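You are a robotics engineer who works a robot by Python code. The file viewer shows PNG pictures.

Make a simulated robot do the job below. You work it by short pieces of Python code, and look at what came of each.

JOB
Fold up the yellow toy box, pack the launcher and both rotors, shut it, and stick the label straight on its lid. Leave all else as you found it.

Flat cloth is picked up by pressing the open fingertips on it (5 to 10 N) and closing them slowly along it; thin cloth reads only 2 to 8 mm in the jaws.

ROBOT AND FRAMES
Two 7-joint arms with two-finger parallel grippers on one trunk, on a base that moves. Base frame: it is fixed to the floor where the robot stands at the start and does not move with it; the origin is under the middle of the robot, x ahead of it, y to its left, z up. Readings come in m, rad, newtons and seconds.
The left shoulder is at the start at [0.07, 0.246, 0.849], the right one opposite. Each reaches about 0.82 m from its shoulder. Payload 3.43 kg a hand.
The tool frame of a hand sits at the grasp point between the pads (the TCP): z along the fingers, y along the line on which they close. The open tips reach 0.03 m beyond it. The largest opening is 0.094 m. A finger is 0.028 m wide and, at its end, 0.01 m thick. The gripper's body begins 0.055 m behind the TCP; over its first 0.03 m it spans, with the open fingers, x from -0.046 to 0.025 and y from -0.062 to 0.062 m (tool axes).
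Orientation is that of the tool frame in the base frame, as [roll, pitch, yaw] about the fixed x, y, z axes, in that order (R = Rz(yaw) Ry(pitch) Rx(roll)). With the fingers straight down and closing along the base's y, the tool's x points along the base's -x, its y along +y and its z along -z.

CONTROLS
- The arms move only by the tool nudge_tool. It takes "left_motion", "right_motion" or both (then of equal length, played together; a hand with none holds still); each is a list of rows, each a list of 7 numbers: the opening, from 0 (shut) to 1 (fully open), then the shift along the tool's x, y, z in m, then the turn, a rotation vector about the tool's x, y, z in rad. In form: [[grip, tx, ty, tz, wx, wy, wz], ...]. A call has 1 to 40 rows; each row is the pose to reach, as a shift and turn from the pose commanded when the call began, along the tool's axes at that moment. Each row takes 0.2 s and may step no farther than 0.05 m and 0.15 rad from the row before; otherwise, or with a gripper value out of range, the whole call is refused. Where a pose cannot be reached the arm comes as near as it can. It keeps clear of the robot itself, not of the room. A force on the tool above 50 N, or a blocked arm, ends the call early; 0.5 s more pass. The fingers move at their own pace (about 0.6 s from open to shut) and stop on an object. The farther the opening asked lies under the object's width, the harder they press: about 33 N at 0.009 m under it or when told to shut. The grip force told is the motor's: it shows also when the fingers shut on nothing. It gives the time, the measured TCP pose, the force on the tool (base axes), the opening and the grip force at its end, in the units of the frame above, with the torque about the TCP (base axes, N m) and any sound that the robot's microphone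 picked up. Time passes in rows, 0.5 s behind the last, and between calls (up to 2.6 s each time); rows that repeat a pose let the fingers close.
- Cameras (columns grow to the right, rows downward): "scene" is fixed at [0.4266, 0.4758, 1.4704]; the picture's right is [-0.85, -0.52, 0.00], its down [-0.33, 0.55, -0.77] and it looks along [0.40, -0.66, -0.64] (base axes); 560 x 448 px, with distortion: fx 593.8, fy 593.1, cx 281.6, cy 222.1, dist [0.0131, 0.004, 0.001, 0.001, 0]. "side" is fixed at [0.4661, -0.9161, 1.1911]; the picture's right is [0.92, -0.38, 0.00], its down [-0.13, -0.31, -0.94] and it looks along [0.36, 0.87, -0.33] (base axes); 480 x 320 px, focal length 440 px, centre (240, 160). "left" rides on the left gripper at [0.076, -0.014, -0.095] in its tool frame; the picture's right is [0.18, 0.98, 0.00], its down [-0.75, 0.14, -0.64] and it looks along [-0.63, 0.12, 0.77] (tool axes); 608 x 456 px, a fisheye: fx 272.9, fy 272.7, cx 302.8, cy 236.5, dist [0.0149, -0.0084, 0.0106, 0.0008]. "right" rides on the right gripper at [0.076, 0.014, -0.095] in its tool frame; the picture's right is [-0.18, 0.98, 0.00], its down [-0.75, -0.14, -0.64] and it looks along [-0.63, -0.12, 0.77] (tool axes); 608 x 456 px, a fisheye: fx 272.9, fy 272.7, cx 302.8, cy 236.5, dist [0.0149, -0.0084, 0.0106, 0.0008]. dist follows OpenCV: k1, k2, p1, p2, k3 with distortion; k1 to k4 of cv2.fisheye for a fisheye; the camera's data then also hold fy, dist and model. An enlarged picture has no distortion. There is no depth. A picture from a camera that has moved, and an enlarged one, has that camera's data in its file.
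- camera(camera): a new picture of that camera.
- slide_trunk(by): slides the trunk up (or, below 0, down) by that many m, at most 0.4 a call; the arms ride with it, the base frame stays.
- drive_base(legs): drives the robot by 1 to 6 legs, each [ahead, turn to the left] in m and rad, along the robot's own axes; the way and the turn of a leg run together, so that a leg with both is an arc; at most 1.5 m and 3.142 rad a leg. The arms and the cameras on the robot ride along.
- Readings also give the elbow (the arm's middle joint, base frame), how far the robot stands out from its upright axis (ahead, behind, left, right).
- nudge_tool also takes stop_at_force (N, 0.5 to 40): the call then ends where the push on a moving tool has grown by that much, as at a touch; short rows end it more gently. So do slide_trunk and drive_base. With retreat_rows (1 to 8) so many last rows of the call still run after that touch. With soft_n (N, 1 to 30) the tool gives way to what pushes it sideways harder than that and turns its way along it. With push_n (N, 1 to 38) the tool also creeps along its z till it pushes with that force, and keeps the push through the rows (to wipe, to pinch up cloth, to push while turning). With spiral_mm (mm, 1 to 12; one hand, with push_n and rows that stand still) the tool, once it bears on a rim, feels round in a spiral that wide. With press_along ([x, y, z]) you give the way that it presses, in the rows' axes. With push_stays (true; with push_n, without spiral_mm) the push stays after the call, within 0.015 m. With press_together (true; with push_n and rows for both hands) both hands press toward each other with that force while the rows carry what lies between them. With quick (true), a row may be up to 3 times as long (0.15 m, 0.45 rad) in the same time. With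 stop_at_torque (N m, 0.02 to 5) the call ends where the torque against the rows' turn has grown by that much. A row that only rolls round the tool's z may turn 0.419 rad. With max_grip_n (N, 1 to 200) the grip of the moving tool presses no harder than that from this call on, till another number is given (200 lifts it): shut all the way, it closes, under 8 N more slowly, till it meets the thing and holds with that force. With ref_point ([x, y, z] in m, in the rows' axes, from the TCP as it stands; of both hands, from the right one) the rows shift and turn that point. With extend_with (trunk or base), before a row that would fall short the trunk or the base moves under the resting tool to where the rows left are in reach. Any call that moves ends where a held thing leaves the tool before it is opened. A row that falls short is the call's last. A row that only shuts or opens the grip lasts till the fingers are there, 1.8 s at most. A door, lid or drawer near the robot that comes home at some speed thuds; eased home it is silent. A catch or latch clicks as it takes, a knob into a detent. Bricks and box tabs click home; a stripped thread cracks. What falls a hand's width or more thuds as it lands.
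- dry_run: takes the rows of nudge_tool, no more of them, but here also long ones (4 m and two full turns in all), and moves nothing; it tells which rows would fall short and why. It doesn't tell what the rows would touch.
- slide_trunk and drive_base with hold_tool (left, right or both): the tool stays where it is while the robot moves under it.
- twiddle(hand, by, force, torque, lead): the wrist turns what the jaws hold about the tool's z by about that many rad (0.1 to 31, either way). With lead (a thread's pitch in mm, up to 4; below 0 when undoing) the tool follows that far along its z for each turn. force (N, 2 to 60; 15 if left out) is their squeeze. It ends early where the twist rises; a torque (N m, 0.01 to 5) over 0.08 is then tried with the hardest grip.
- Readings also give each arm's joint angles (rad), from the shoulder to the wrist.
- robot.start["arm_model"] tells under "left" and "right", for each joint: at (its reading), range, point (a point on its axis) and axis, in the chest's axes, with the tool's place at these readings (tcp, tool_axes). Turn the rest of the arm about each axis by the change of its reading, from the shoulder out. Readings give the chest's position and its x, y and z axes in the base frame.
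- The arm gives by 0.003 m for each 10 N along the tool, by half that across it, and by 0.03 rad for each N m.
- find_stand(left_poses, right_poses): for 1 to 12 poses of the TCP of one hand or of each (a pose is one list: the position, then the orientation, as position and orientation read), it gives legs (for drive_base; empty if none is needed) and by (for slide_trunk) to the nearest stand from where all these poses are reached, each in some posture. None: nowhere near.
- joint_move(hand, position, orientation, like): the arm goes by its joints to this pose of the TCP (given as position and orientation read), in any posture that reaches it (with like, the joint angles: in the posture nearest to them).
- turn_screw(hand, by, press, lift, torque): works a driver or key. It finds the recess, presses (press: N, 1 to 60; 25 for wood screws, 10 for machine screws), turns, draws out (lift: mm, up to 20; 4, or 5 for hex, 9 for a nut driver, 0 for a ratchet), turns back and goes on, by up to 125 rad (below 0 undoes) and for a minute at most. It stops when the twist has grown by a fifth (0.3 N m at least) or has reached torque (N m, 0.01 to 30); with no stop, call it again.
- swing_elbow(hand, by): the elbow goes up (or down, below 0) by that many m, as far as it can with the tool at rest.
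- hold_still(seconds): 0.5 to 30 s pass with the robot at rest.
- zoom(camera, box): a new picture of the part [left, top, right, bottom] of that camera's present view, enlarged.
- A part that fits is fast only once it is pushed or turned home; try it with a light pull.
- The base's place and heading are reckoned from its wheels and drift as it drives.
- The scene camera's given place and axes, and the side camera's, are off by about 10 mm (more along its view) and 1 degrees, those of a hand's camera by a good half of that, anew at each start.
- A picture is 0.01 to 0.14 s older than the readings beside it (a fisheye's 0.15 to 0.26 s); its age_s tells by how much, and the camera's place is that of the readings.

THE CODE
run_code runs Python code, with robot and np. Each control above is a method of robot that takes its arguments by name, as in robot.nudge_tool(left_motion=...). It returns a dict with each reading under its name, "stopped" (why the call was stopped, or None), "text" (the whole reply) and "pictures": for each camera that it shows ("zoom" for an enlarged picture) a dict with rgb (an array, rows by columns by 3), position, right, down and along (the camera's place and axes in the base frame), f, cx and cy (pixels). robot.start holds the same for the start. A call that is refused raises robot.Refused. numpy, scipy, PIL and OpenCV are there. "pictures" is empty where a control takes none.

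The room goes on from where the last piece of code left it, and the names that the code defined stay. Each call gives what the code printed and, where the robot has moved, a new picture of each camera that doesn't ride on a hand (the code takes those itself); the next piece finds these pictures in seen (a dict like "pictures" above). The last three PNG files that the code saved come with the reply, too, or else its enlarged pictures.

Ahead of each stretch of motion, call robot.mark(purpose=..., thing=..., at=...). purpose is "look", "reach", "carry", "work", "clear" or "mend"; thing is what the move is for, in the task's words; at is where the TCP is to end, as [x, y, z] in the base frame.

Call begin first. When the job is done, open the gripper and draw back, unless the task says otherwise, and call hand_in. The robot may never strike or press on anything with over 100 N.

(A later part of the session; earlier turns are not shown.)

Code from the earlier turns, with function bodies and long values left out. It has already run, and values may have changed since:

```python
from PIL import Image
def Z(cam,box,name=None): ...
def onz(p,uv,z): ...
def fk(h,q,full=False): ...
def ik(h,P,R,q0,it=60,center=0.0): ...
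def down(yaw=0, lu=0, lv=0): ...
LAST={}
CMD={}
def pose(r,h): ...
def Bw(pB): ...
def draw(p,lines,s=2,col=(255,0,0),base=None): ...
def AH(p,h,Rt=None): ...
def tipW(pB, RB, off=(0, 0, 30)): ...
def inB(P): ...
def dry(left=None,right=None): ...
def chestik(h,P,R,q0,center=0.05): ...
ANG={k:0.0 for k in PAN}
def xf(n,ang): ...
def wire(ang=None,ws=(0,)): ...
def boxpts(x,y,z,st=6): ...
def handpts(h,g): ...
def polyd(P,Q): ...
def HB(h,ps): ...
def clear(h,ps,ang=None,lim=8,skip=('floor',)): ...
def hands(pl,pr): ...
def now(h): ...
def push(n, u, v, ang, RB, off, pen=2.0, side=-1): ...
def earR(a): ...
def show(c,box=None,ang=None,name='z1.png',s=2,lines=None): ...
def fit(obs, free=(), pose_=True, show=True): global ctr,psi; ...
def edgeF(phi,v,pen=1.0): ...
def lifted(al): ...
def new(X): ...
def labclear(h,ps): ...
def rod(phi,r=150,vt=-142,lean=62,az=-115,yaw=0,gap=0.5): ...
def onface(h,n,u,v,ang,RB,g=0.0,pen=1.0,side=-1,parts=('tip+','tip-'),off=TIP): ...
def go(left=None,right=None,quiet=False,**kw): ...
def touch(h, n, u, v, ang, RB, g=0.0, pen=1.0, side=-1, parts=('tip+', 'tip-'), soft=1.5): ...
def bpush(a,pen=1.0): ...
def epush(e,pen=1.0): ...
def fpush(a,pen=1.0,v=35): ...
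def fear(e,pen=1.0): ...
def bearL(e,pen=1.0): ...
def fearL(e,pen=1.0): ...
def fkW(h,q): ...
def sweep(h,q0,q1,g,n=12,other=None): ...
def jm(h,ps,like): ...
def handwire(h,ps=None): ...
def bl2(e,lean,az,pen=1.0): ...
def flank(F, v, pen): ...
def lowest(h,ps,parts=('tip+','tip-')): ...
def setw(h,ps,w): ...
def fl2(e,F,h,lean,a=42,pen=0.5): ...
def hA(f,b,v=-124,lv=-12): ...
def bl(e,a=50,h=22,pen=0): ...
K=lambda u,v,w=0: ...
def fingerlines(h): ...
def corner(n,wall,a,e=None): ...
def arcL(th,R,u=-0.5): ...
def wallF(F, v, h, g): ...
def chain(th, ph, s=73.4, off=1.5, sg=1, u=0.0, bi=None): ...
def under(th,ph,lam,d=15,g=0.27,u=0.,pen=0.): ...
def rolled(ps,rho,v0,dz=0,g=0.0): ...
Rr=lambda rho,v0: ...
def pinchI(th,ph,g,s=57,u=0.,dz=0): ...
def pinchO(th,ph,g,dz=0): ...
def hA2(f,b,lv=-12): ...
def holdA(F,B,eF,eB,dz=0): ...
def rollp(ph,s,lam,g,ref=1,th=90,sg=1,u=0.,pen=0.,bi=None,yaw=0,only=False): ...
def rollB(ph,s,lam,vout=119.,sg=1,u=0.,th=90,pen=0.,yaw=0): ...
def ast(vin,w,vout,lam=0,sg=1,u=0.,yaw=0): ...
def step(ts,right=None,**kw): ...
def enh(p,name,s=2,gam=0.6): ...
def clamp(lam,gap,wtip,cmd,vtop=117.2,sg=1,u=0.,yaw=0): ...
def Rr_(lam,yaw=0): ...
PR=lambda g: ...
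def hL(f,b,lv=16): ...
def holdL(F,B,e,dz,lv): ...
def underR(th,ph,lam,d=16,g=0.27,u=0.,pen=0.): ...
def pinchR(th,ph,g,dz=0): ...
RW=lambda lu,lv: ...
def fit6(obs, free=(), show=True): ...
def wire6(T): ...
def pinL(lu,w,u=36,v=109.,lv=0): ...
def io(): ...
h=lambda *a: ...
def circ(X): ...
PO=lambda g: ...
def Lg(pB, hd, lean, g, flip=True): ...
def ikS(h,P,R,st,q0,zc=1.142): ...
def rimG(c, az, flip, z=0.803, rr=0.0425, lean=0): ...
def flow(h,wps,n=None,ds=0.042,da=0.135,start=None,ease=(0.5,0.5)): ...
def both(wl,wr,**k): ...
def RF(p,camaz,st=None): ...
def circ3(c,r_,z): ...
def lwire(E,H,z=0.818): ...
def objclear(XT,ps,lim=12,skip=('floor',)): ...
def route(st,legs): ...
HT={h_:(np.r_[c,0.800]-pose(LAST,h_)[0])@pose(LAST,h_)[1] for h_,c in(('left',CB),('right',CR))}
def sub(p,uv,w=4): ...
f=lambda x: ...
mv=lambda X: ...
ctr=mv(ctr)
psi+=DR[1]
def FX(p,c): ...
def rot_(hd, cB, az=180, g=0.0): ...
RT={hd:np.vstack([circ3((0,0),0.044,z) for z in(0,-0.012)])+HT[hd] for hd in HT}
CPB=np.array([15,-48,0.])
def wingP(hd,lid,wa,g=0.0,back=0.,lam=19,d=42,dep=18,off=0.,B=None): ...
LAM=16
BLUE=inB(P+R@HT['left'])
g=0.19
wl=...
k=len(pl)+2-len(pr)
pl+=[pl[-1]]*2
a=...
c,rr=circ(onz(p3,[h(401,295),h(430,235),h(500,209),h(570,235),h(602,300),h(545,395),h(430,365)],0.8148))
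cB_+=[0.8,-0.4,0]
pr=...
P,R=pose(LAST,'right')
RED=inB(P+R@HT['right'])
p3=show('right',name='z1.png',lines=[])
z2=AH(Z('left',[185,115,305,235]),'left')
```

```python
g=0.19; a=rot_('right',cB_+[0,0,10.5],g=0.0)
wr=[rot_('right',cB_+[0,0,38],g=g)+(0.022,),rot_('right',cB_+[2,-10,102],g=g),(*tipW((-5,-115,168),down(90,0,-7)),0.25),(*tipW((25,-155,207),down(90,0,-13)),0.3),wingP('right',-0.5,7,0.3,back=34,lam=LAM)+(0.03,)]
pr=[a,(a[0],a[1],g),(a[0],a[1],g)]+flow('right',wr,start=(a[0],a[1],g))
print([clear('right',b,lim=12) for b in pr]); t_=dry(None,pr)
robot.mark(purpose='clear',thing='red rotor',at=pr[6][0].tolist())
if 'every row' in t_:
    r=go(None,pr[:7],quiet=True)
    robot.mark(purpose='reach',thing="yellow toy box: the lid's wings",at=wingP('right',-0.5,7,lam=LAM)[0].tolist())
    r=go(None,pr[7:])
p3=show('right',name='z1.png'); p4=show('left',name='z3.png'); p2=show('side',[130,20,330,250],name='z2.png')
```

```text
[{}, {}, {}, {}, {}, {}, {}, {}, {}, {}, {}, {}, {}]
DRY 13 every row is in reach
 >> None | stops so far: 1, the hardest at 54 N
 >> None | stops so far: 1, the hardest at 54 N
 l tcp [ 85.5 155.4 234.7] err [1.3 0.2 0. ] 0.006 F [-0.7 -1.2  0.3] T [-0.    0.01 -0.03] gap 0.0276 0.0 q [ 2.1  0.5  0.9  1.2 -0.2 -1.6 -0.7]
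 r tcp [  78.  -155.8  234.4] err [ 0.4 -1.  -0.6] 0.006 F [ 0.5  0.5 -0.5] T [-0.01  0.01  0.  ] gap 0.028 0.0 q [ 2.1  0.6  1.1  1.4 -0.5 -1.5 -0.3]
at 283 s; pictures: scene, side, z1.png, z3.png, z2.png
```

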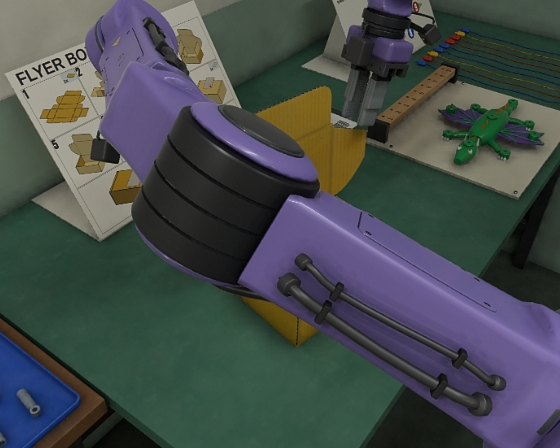

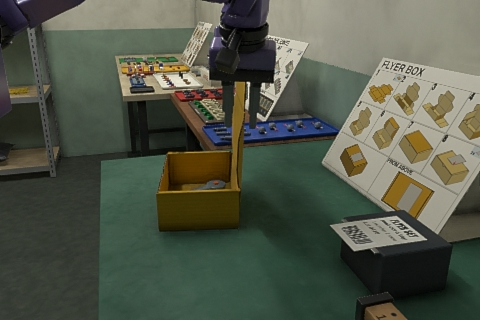

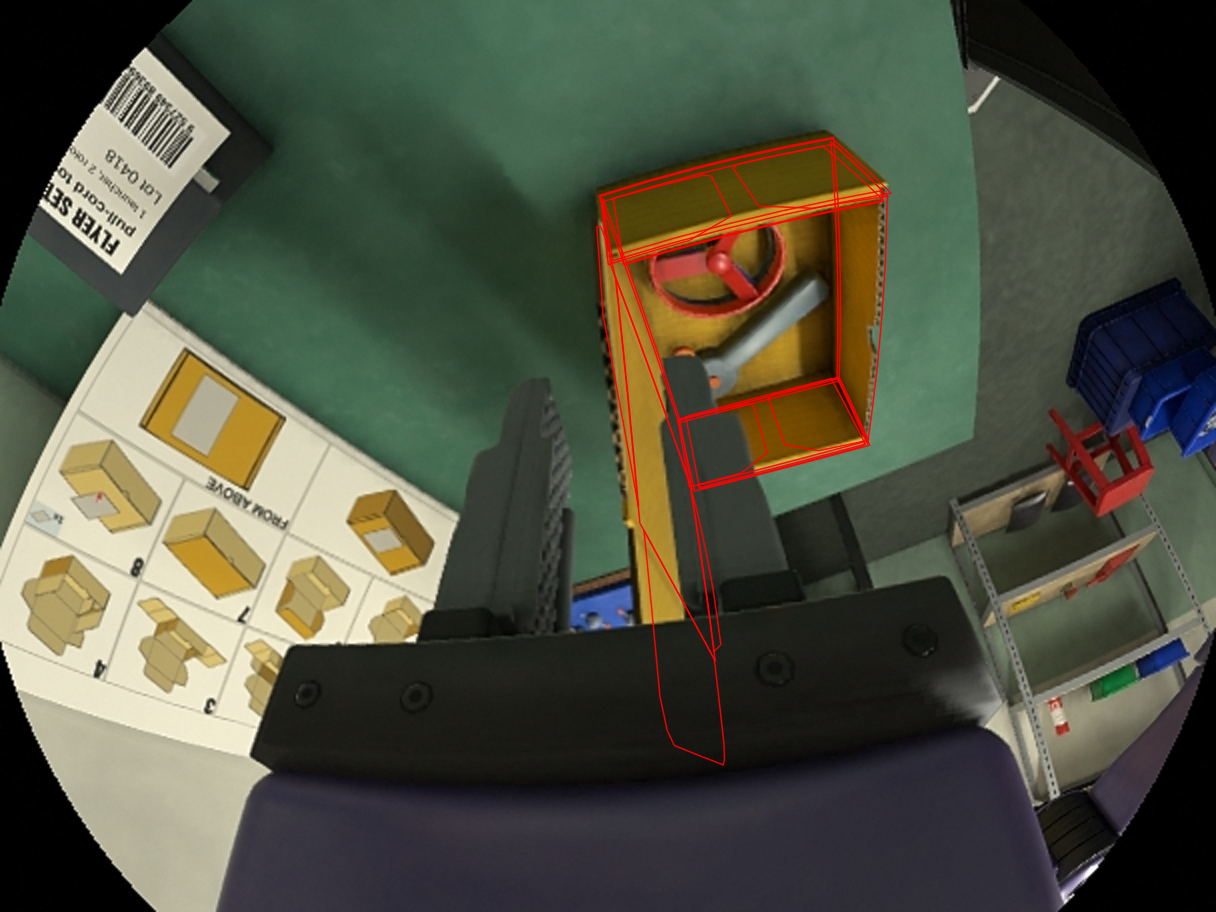

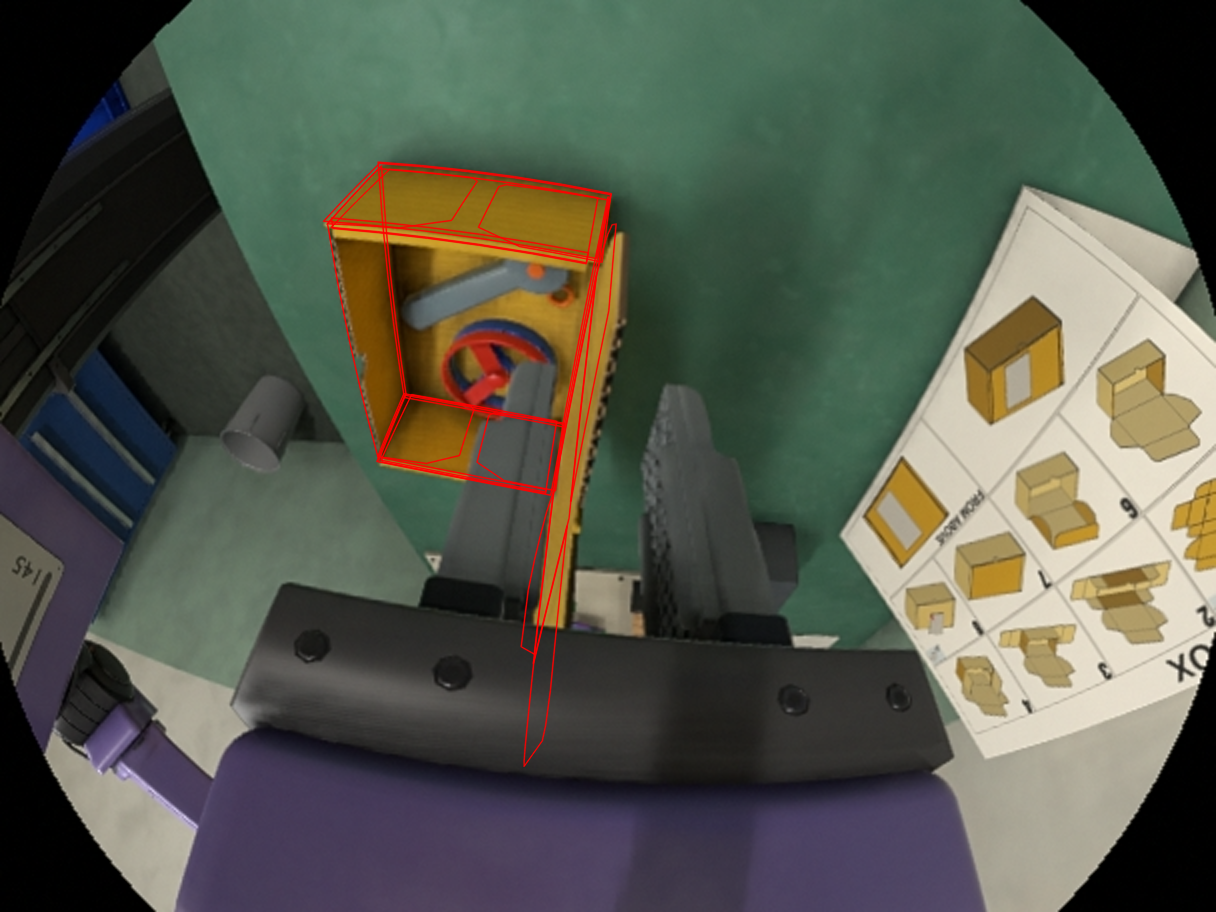

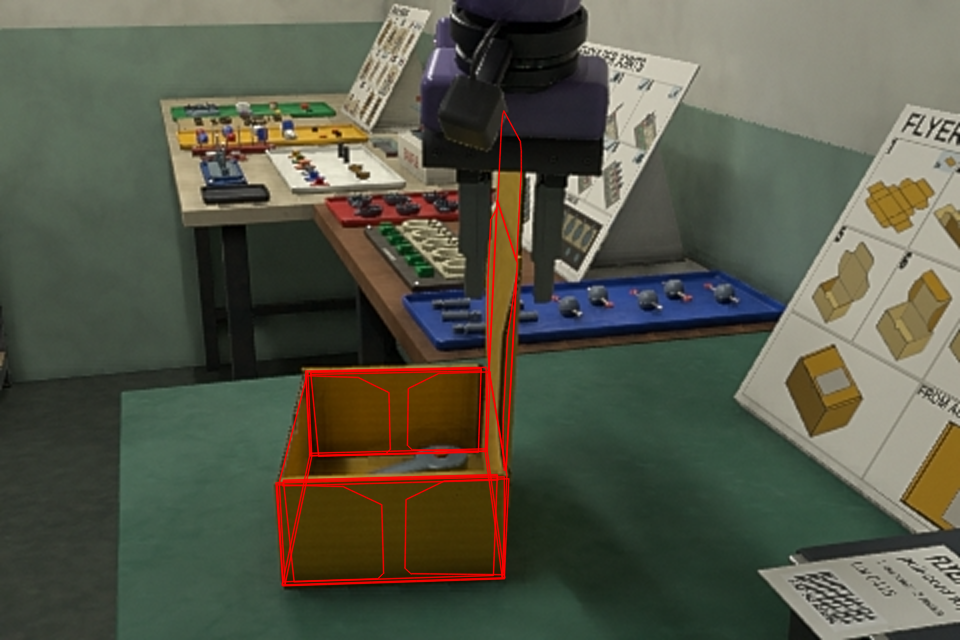

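```python
zl=AH(Z('left',[150,60,370,280]),'left'); Image.fromarray(draw(zl,wire())).save('z3.png')
zr=AH(Z('right',[250,55,470,275]),'right'); Image.fromarray(draw(zr,wire())).save('z1.png')
```

```text
at 283 s; pictures: z3.png, z1.png
```

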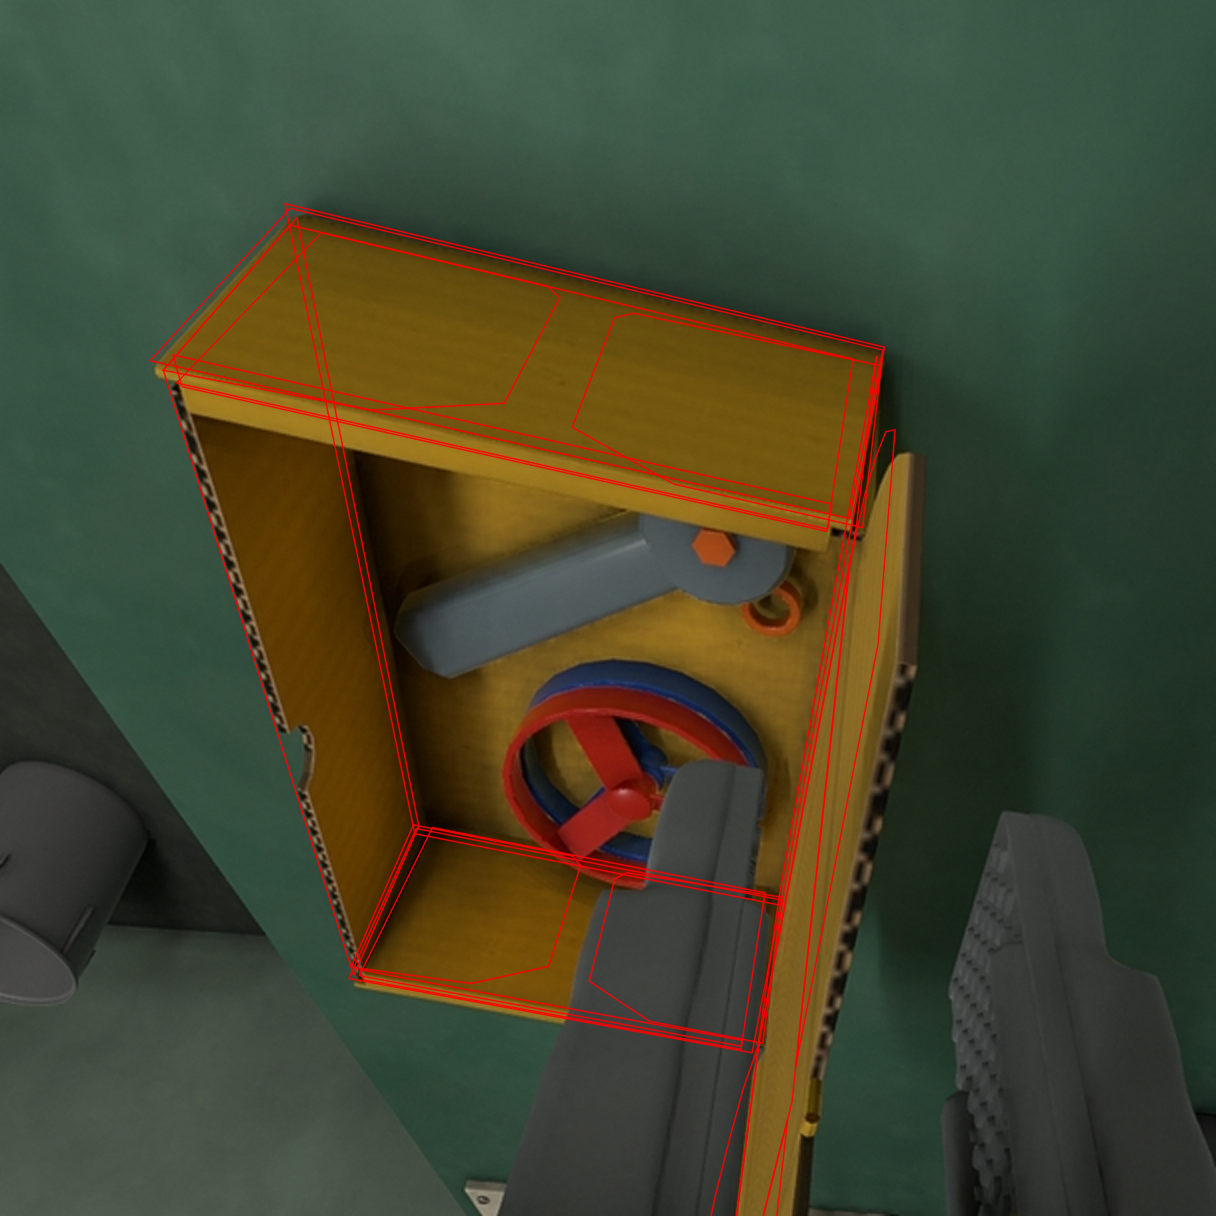

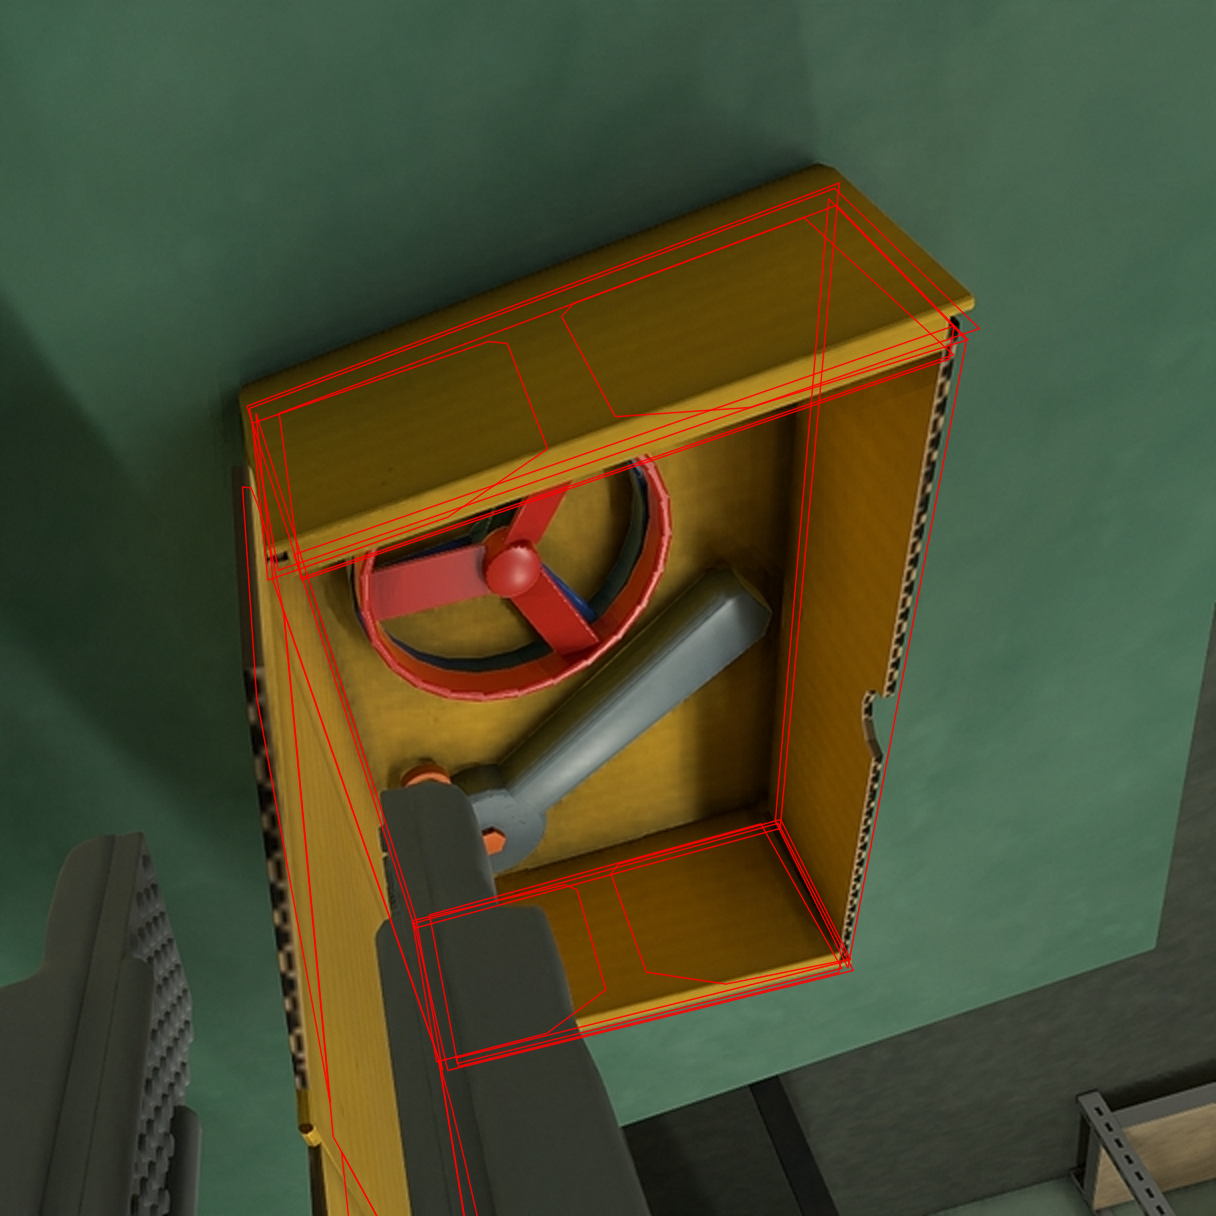

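```python
oL_=[(zl,'oL',K(-73,186,-2.5),(156,372)),(zl,'oL',K(73,186,-2.5),(865,530)),(zl,'oL',K(-73,113,-3),(301,217)),(zl,'oL',K(73,113,-3),(882,356)),(zl,'F',K(-146.8,108.7,-1.5),(176,386)),(zl,'oR',K(-73,-186,-2.5),(357,985)),(zl,'wL',K(208.4,165.7,-1.5),(919,455)),(zl,'wL',K(257.6,165.7,-1.5),(908,665)),(zl,'wL',K(279.8,100.5,-1.5),(817,1078)),(zl,'lid',K(286.4,100.5,-1.5),(810,1130))]
oR_=[(zr,'oR',K(-73,-186,-2.5),(974,302)),(zr,'oR',K(73,-186,-2.5),(266,548)),(zr,'oR',K(-73,-113,-3),(830,168)),(zr,'oR',K(73,-113,-3),(241,390)),(zr,'F',K(-146.8,-108.7,-1.5),(956,319)),(zr,'oL',K(-73,186,-2.5),(847,966)),(zr,'wR',K(208.4,-165.7,-1.5),(238,467)),(zr,'wR',K(257.6,-165.7,-1.5),(255,668)),(zr,'wR',K(279.8,-100.5,-1.5),(302,1088)),(zr,'lid',K(286.4,-100.5,-1.5),(310,1136))]
c0,ps0=ctr.copy(),psi; ANG['B']=88.5
fit(oL_,['lid','wL','F']); ctr,psi=c0.copy(),ps0
fit(oR_,['lid','wR','F']); ctr,psi=c0.copy(),ps0
fit(oL_+oR_,['lid','wL','wR','F','B'])
print(ctr,np.degrees(psi)); print(wingP('left',ANG['lid'],ANG['wL'],back=34,lam=LAM)[0]-pose(LAST,'left')[0],wingP('right',ANG['lid'],ANG['wR'],back=34,lam=LAM)[0]-pose(LAST,'right')[0])
```

```text
shift [ 2.1 -3.5  0. ] turn 0.05 {'lid': -1.8, 'wL': -1.0, 'F': 91.2} res(mm) [ 2.  -1.4 -2.5 -1.9 -1.2 -0.8  2.7 -0.2 -0.2  0.9  0.4  1.5 -0.7  0.7 -0.1  2.7 -0.5  0.9  0.8 -4.7]
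shift [ 2.  -3.7  0. ] turn -0.13 {'lid': -1.6, 'wR': 11.0, 'F': 91.9} res(mm) [ 0.6 -0.6 -1.4  0.1  0.4 -2.3 -2.1 -1.1  0.8  2.5 -0.1  1.6  1.1 -1.  -0.7  2.2  1.4  2.1 -0.5 -2.4]
shift [ 1.8 -3.5  0. ] turn -0.07 {'lid': 1.0, 'wL': -0.2, 'wR': 11.8, 'F': 91.7, 'B': 86.7} res(mm) [ 1.9 -1.5 -2.5 -1.6 -1.3 -1.   2.6  0.1  0.8  1.  -0.1  1.3  0.4  1.5 -1.2  3.1 -0.7  1.2  0.4 -4.4  0.8 -0.5 -1.1  0.4  0.6 -2.3 -1.9 -0.8  1.7  2.3  0.3
  1.6  0.2  0.1  0.2  2.6  0.8  2.5 -0.9 -2. ]
[ 0.7097 -0.139   0.8028] -18.85936261038898
[-0.0004 -0.0039 -0.    ] [-0.0038 -0.0006  0.0007]
at 283 s; pictures: none, as the robot has not moved
```

```python
ANG.update(B=87.2,lid=0.5,F=91.3,wL=0,wR=11.5)
WP=lambda hd,lid,wa,g=0.0,back=0.,**k:wingP(hd,lid,wa,g,back=back,lam=LAM,**k)
bk=[(27,0.3),(15,0.28),(5,0.2),(0,0.12),(0,0.0),(0,0.0)]
pl=[WP('left',0.5,0,g,b) for b,g in bk]; pr=[WP('right',0.5,11.5,g,b) for b,g in bk]
r=go(pl,pr)
print(LAST['left_finger_gap'],LAST['right_finger_gap'])
p3=show('right',name='z1.png'); p4=show('left',name='z3.png')
```

```text
>> None | stops so far: 1, the hardest at 54 N
 l tcp [ 83.3 146.5 201.3] err [ 1.1  0.7 -0.8] 0.005 F [-0.1 -0.   0.4] T [ 0.01 -0.04 -0.02] gap 0.0018 33.0 q [ 2.   0.5  0.9  1.2 -0.3 -1.5 -0.7]
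 r tcp [  73.1 -144.   203.3] err [0.  0.9 0.9] 0.003 F [1.4 0.3 0.6] T [ 0.02  0.08 -0.06] gap 0.0021 32.8 q [ 2.   0.6  1.   1.5 -0.6 -1.4 -0.2]
0.0018 0.0021
at 285 s; pictures: scene, side, z1.png, z3.png
```

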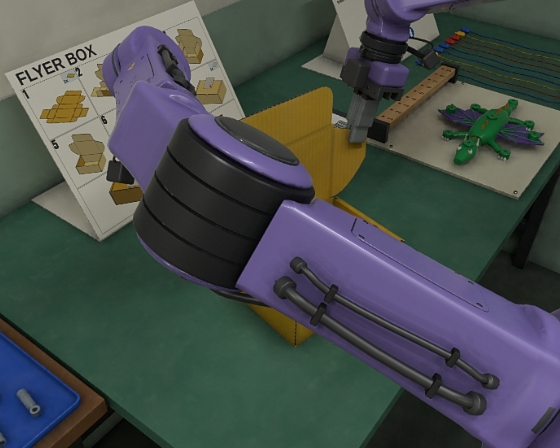

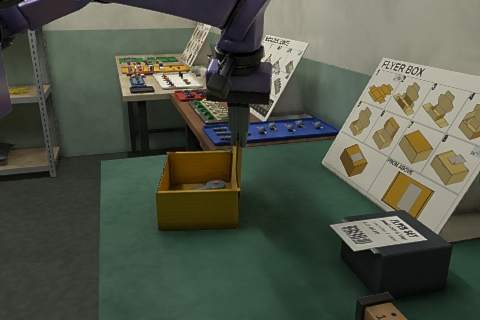

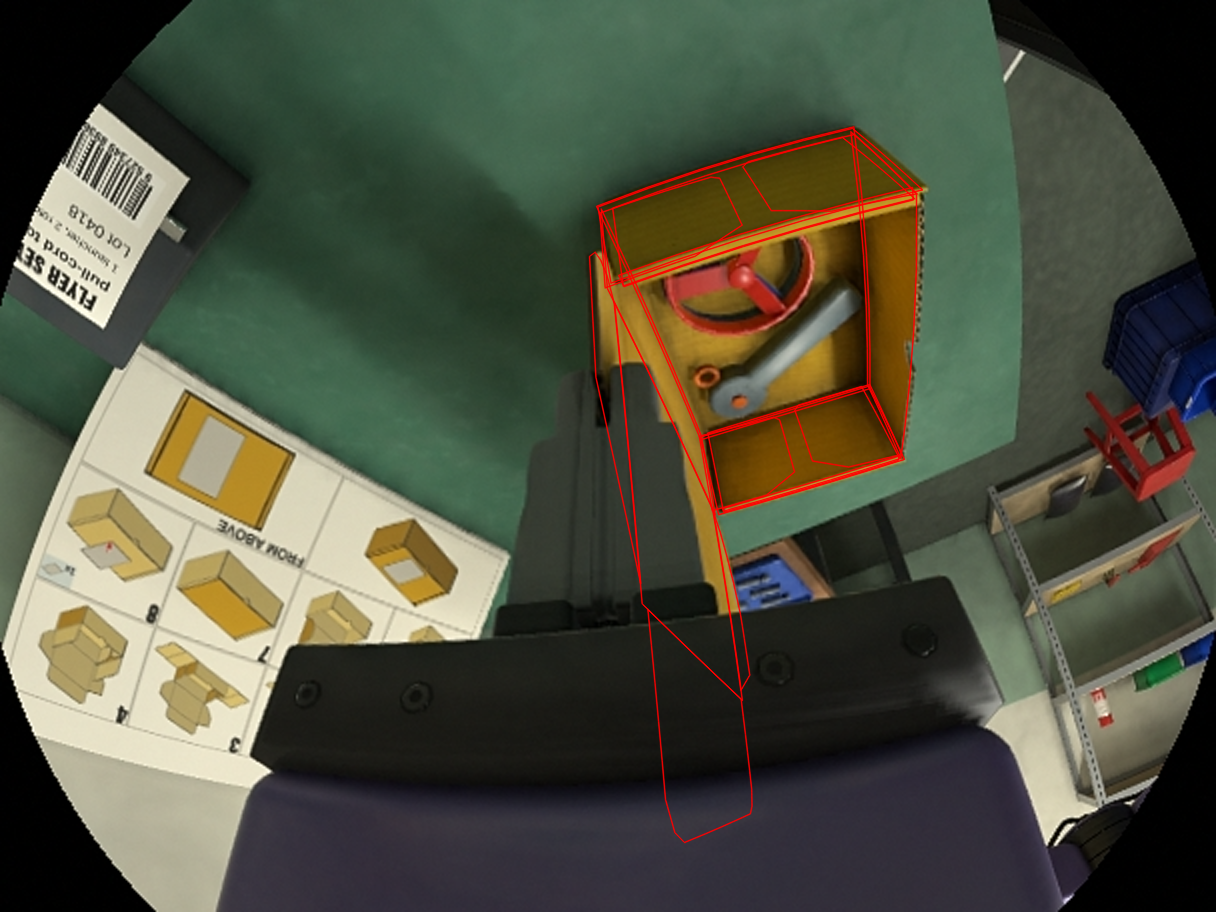

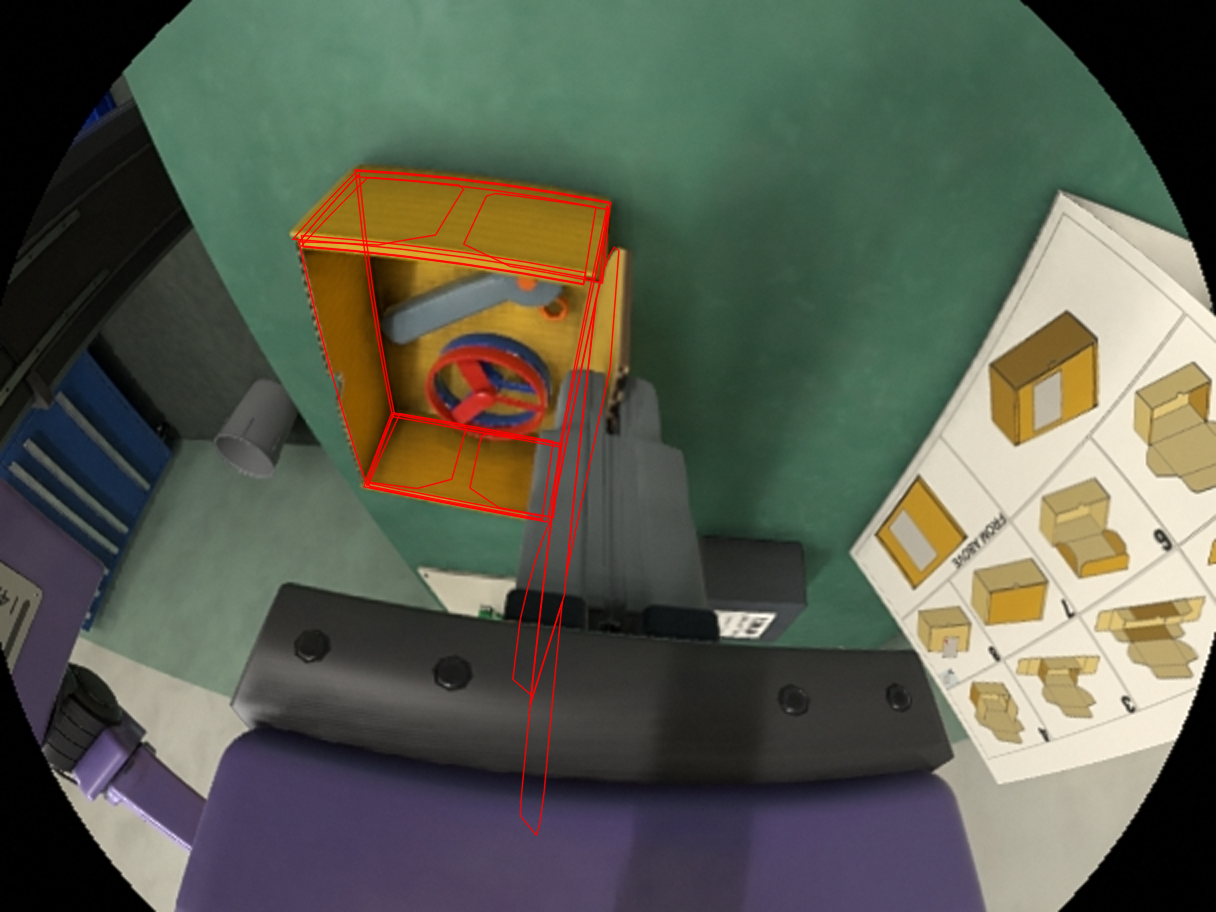

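```python
n=16; w_=np.ones(n); w_[0]=0.4; w_[-1]=0.6; ks=np.cumsum(w_)/w_.sum()
lids=0.5+5.5*np.clip((ks-0.7)/0.3,0,1)**1.5
pl=[WP('left',l,96*k) for k,l in zip(ks,lids)]; pr=[WP('right',l,11.5+84.5*k) for k,l in zip(ks,lids)]
t_=dry(pl,pr)
robot.mark(purpose='work',thing="yellow toy box: fold the lid's wings in and lower the lid",at=WP('right',46,96)[0].tolist())
if 'every row' in t_: r=go(pl,pr)
ANG.update(lid=6,wL=96,wR=96)
p3=show('right',name='z1.png'); p4=show('left',name='z3.png'); p2=show('side',[130,20,330,250],name='z2.png')
```

```text
DRY 16 every row is in reach
 >> None | stops so far: 1, the hardest at 54 N
 l tcp [ 25.   94.5 200.4] err [ 0.2 -1.3  1. ] 0.007 F [ 0.3 -2.5  0. ] T [-0.02  0.26 -0.21] gap 0.0018 33.0 q [ 2.6 -0.   0.4  1.8 -0.4 -0.7  0.9]
 r tcp [ 22.5 -94.4 200.5] err [-2.2  1.4  1.1] 0.004 F [-0.3  2.7 -0.3] T [-0.02 -0.19  0.26] gap 0.0021 33.0 q [ 2.5  0.2  0.6  1.8 -0.8 -0.9  1.5]
at 288 s; pictures: scene, side, z1.png, z3.png, z2.png
```

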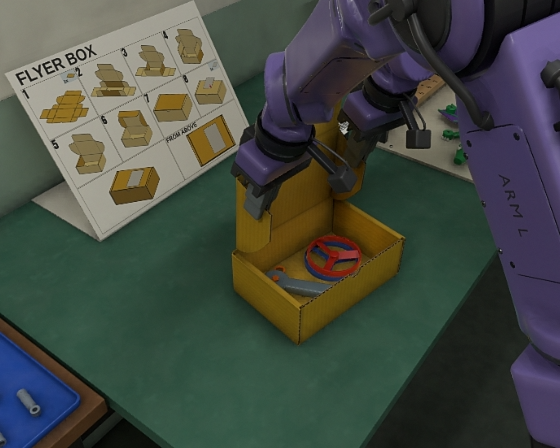

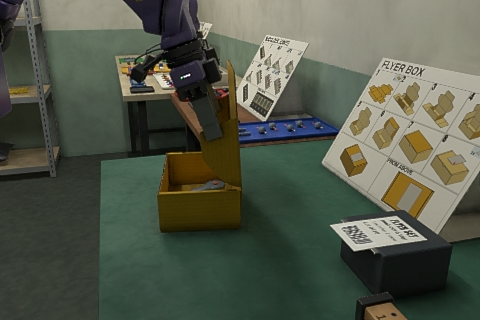

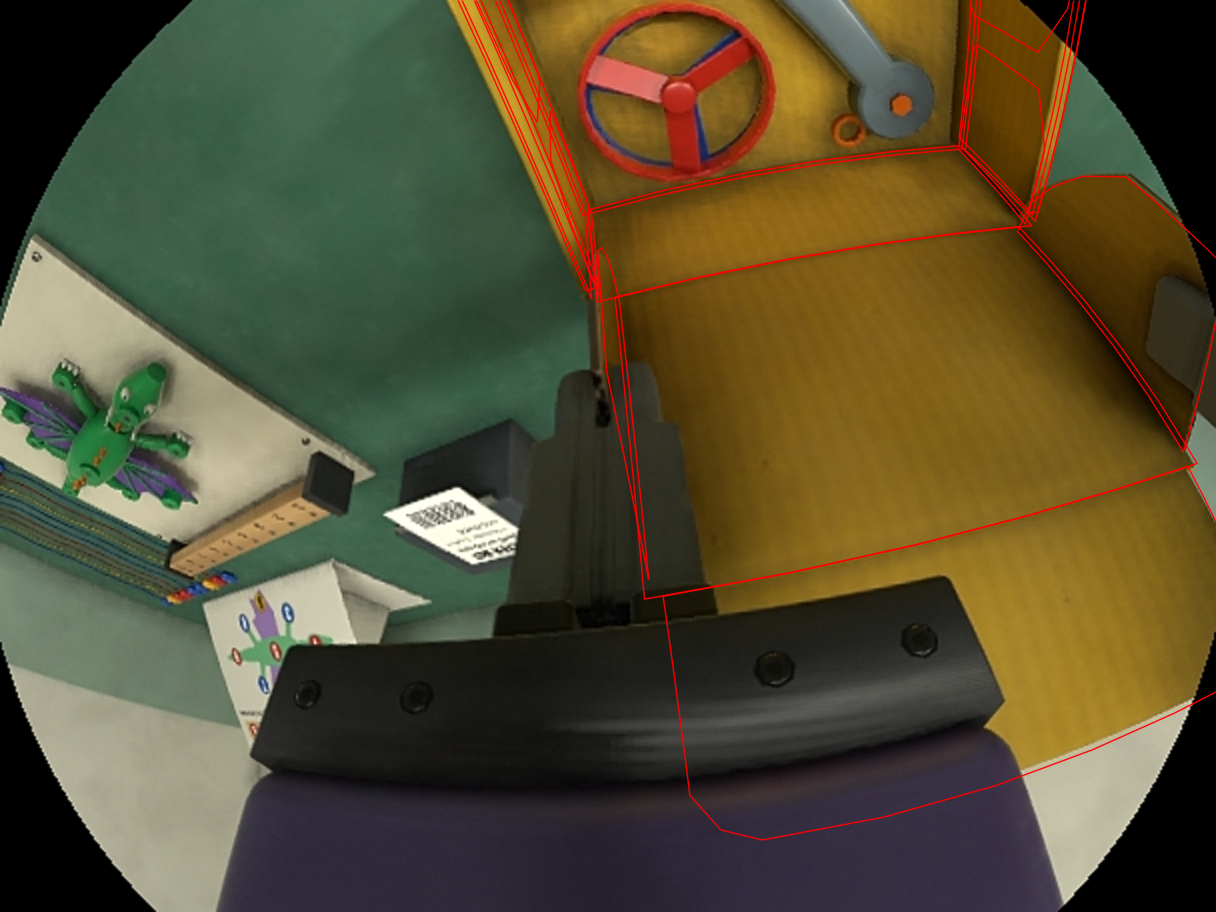

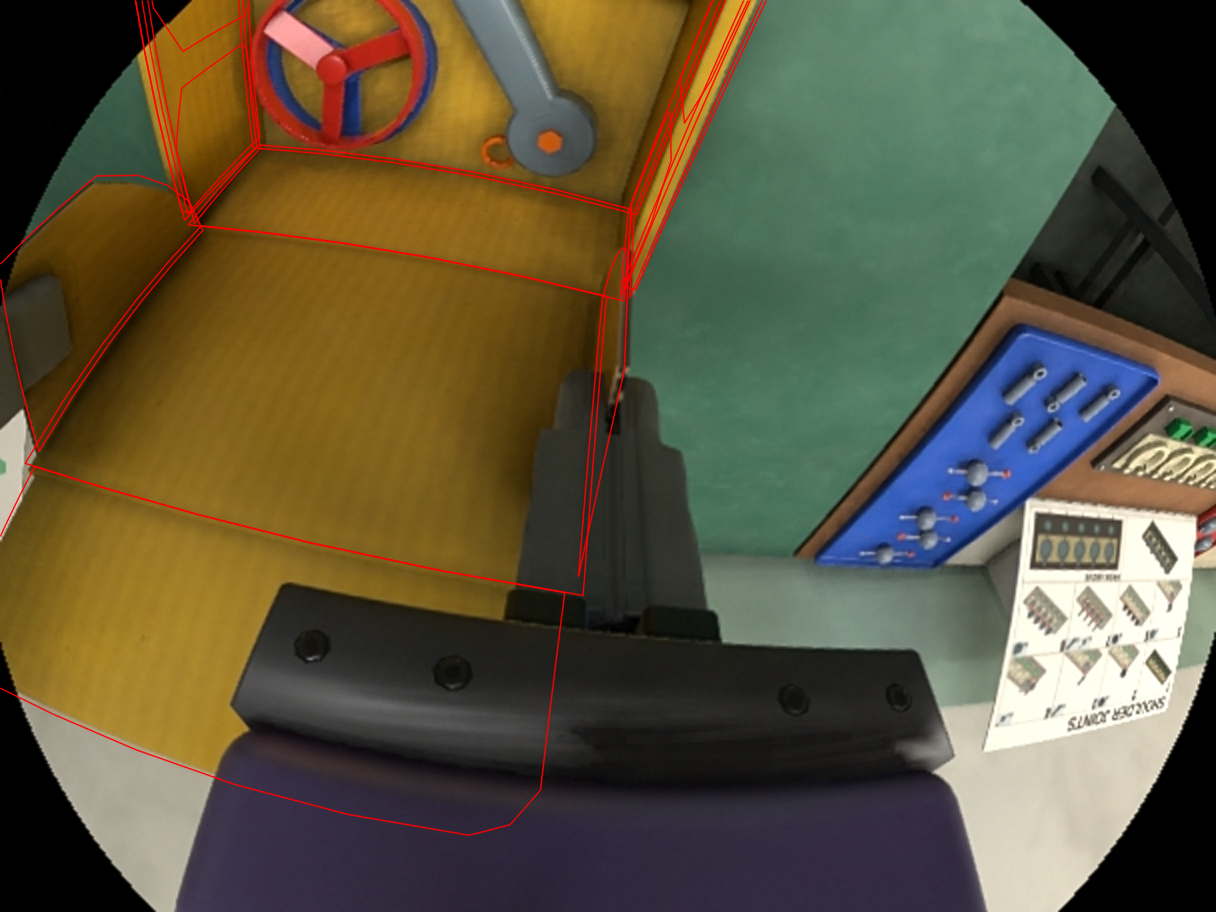

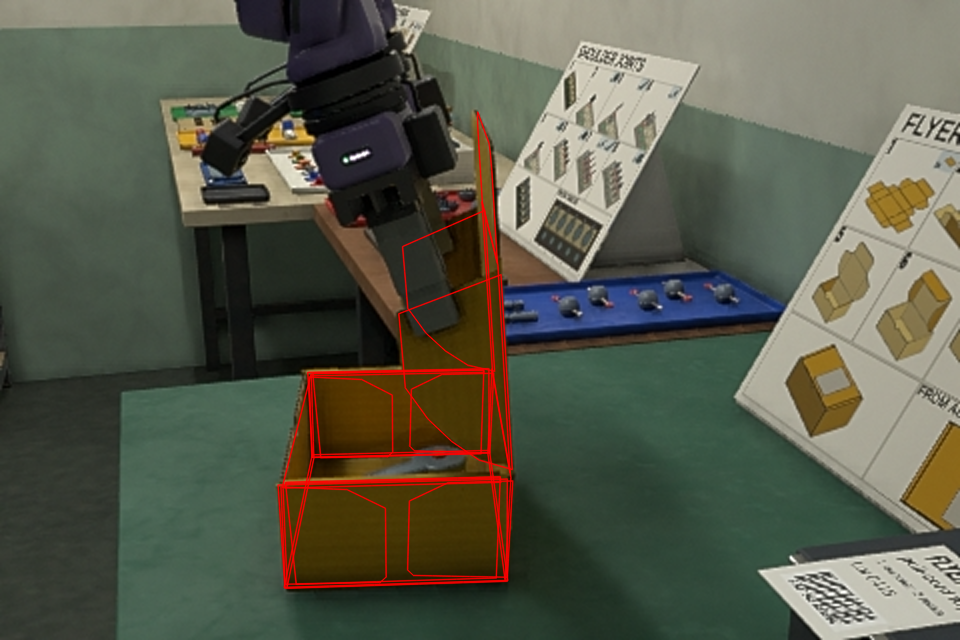

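```python
lids=[8,11,14.5,18,21.5,25,28.5,32,36,40,43.5,45.5]
pl=[WP('left',l,96) for l in lids]; pr=[WP('right',l,96) for l in lids]
for hd,S in(('left',pl),('right',pr)):
    q=np.array(LAST[hd+'_joint angles'])
    for a in S:
        q,e=chestik(hd,a[0],a[1],q,center=0.0); print(hd,q.round(2),round(e,4))
t_=dry(pl,pr); print(LAST['left_elbow'],LAST['right_elbow'])
a=Z('scene',[220,215,290,275]); enh(a,'z1.png'); b=Z('side',[190,150,250,200]); enh(b,'z2.png')
```

```text
left [ 2.64 -0.02  0.38  1.86 -0.42 -0.61  0.96] 0.0
left [ 2.68 -0.06  0.36  1.92 -0.47 -0.49  0.98] 0.0
left [ 2.73 -0.13  0.34  2.   -0.52 -0.36  1.01] 0.0
left [ 2.78 -0.21  0.31  2.06 -0.56 -0.21  1.04] 0.0
left [ 2.82 -0.32  0.29  2.13 -0.58 -0.06  1.07] 0.0
left [ 2.86 -0.4   0.28  2.18 -0.47  0.08  0.98] 0.0111
left [ 2.86 -0.4   0.3   2.23  0.02  0.2   0.45] 0.015
left [ 2.83 -0.4   0.34  2.28  0.26  0.35  0.13] 0.0009
left [ 2.8  -0.4   0.36  2.32  0.26  0.52  0.05] 0.0002
left [ 2.75 -0.4   0.38  2.35  0.25  0.7  -0.02] 0.0002
left [ 2.69 -0.4   0.39  2.37  0.22  0.86 -0.07] 0.0002
left [ 2.65 -0.4   0.39  2.38  0.2   0.96 -0.1 ] 0.0002
right [ 2.53  0.14  0.61  1.86 -0.8  -0.88  1.58] 0.0
right [ 2.57  0.1   0.59  1.92 -0.88 -0.8   1.65] 0.0
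right [ 2.62  0.04  0.56  1.98 -0.98 -0.7   1.75] 0.0
right [ 2.68 -0.04  0.53  2.04 -1.09 -0.6   1.87] 0.0
right [ 2.74 -0.15  0.5   2.1  -1.22 -0.49  2.02] 0.0001
right [ 2.81 -0.29  0.48  2.15 -1.38 -0.37  2.24] 0.0002
right [ 2.86 -0.4   0.48  2.19 -1.65 -0.32  2.57] 0.0002
right [ 2.84 -0.4   0.51  2.23 -1.84 -0.44  2.84] 0.0002
right [ 2.77 -0.36  0.55  2.26 -1.91 -0.64  3.  ] 0.0002
right [ 2.53 -0.09  0.63  2.29 -1.88 -1.1   3.  ] 0.0006
right [ 2.27  0.15  0.74  2.3  -1.91 -1.5   3.  ] 0.0011
right [ 2.11  0.25  0.81  2.3  -1.94 -1.7   3.  ] 0.0004
DRY 12 every row is in reach
[0.5023, 0.1403, 1.3812] [0.3987, -0.361, 1.3612]
at 288 s; pictures: scene, side, z1.png, z2.png
```

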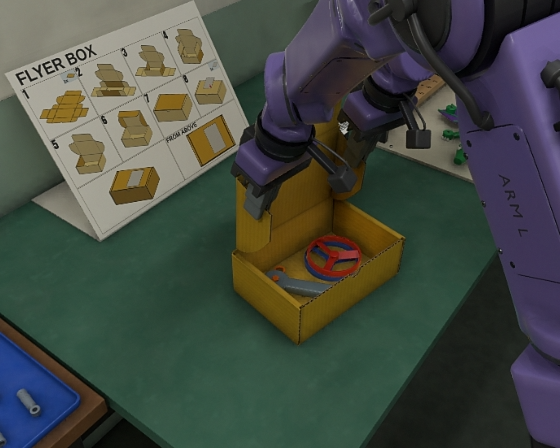

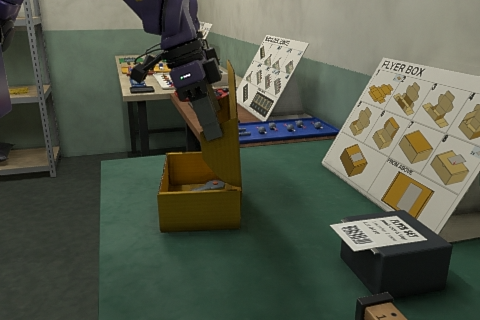

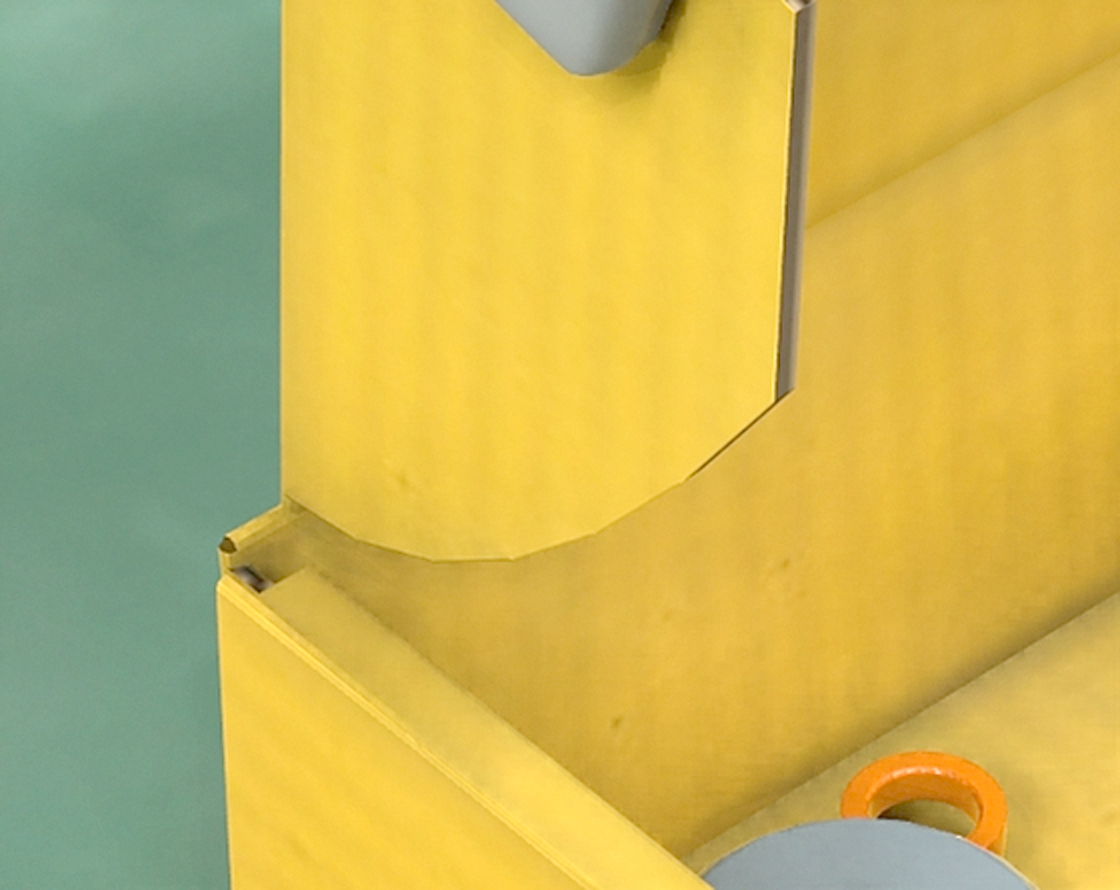

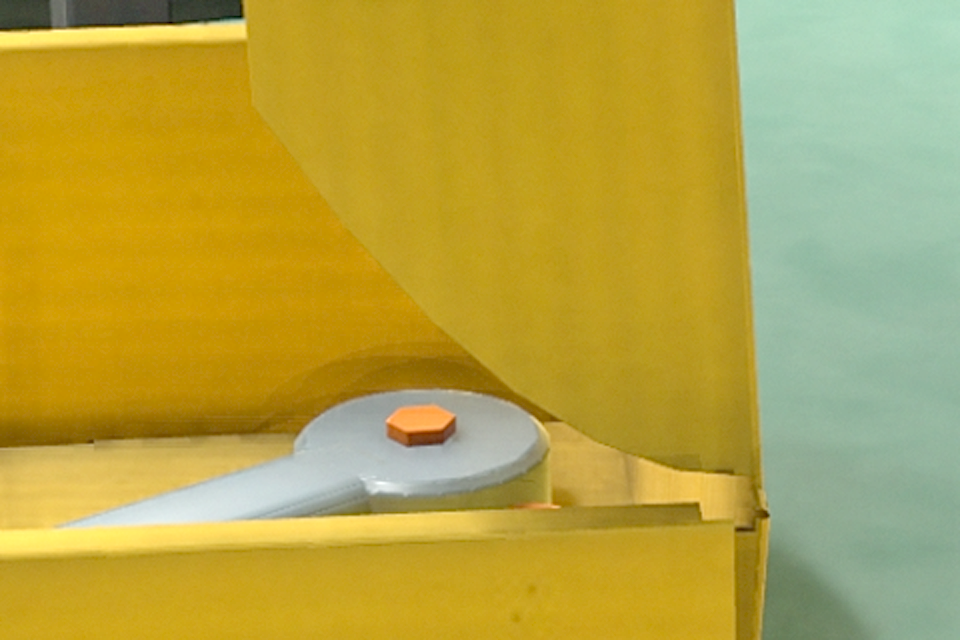

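```python
def elbowq(hd,dz):
    q=np.array(LAST[hd+'_joint angles'],float); p0,r0,pts,_=fk(hd,q,True); z0=pts[3][2]
    for k in range(400):
        p,r_,pts,axs=fk(hd,q,True)
        if pts[3][2]-z0<=dz: break
        J=np.r_[np.cross(axs,p-pts).T,axs.T]; nv=np.linalg.svd(J)[2][-1]
        if nv[1]<0: nv=-nv
        q,_=ik(hd,p0,r0,q+0.02*nv)
    return q
for dz in(-0.06,-0.1,-0.14):
    for hd,S in(('left',pl),('right',pr)):
        q=elbowq(hd,dz); Q=[q]
        for a in S: q,e=chestik(hd,a[0],a[1],q,center=0.0); Q.append(q)
        Q=np.array(Q); print(dz,hd,Q[0].round(2),Q[-1].round(2),'max step',np.abs(np.diff(Q,axis=0)).max().round(2),'min|q6|',np.abs(Q[:,5]).min().round(2),'elbow z end',(fk(hd,q,True)[2][3]+[0,0,1.142]).round(2))
```

```text
-0.06 left [ 2.34  0.4   0.78  1.81 -0.96 -1.08  1.44] [ 2.29  0.31  0.57  2.38 -2.29 -1.36  2.92] max step 0.17 min|q6| 0.83 elbow z end [0.3  0.32 1.31]
-0.06 right [ 2.24  0.41  0.94  1.82 -1.02 -1.28  1.79] [ 2.11  0.26  0.81  2.3  -1.94 -1.7   3.  ] max step 0.19 min|q6| 1.15 elbow z end [ 0.33 -0.3   1.27]
-0.1 left [ 2.17  0.53  0.99  1.81 -1.08 -1.29  1.56] [ 2.08  0.56  0.74  2.38 -2.3  -1.51  2.7 ] max step 0.13 min|q6| 1.15 elbow z end [0.3  0.38 1.25]
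-0.1 right [ 2.07  0.5   1.13  1.82 -1.1  -1.47  1.88] [ 2.07  0.3   0.84  2.3  -1.95 -1.75  2.98] max step 0.13 min|q6| 1.41 elbow z end [ 0.33 -0.31  1.26]
-0.14 left [ 2.    0.61  1.19  1.81 -1.15 -1.47  1.63] [ 1.86  0.72  0.93  2.38 -2.33 -1.61  2.54] max step 0.12 min|q6| 1.36 elbow z end [0.3  0.42 1.19]
-0.14 right [ 1.89  0.56  1.33  1.82 -1.16 -1.66  1.95] [ 1.84  0.46  1.    2.3  -1.99 -1.93  2.87] max step 0.11 min|q6| 1.62 elbow z end [ 0.34 -0.35  1.2 ]
at 288 s; pictures: none, as the robot has not moved
```

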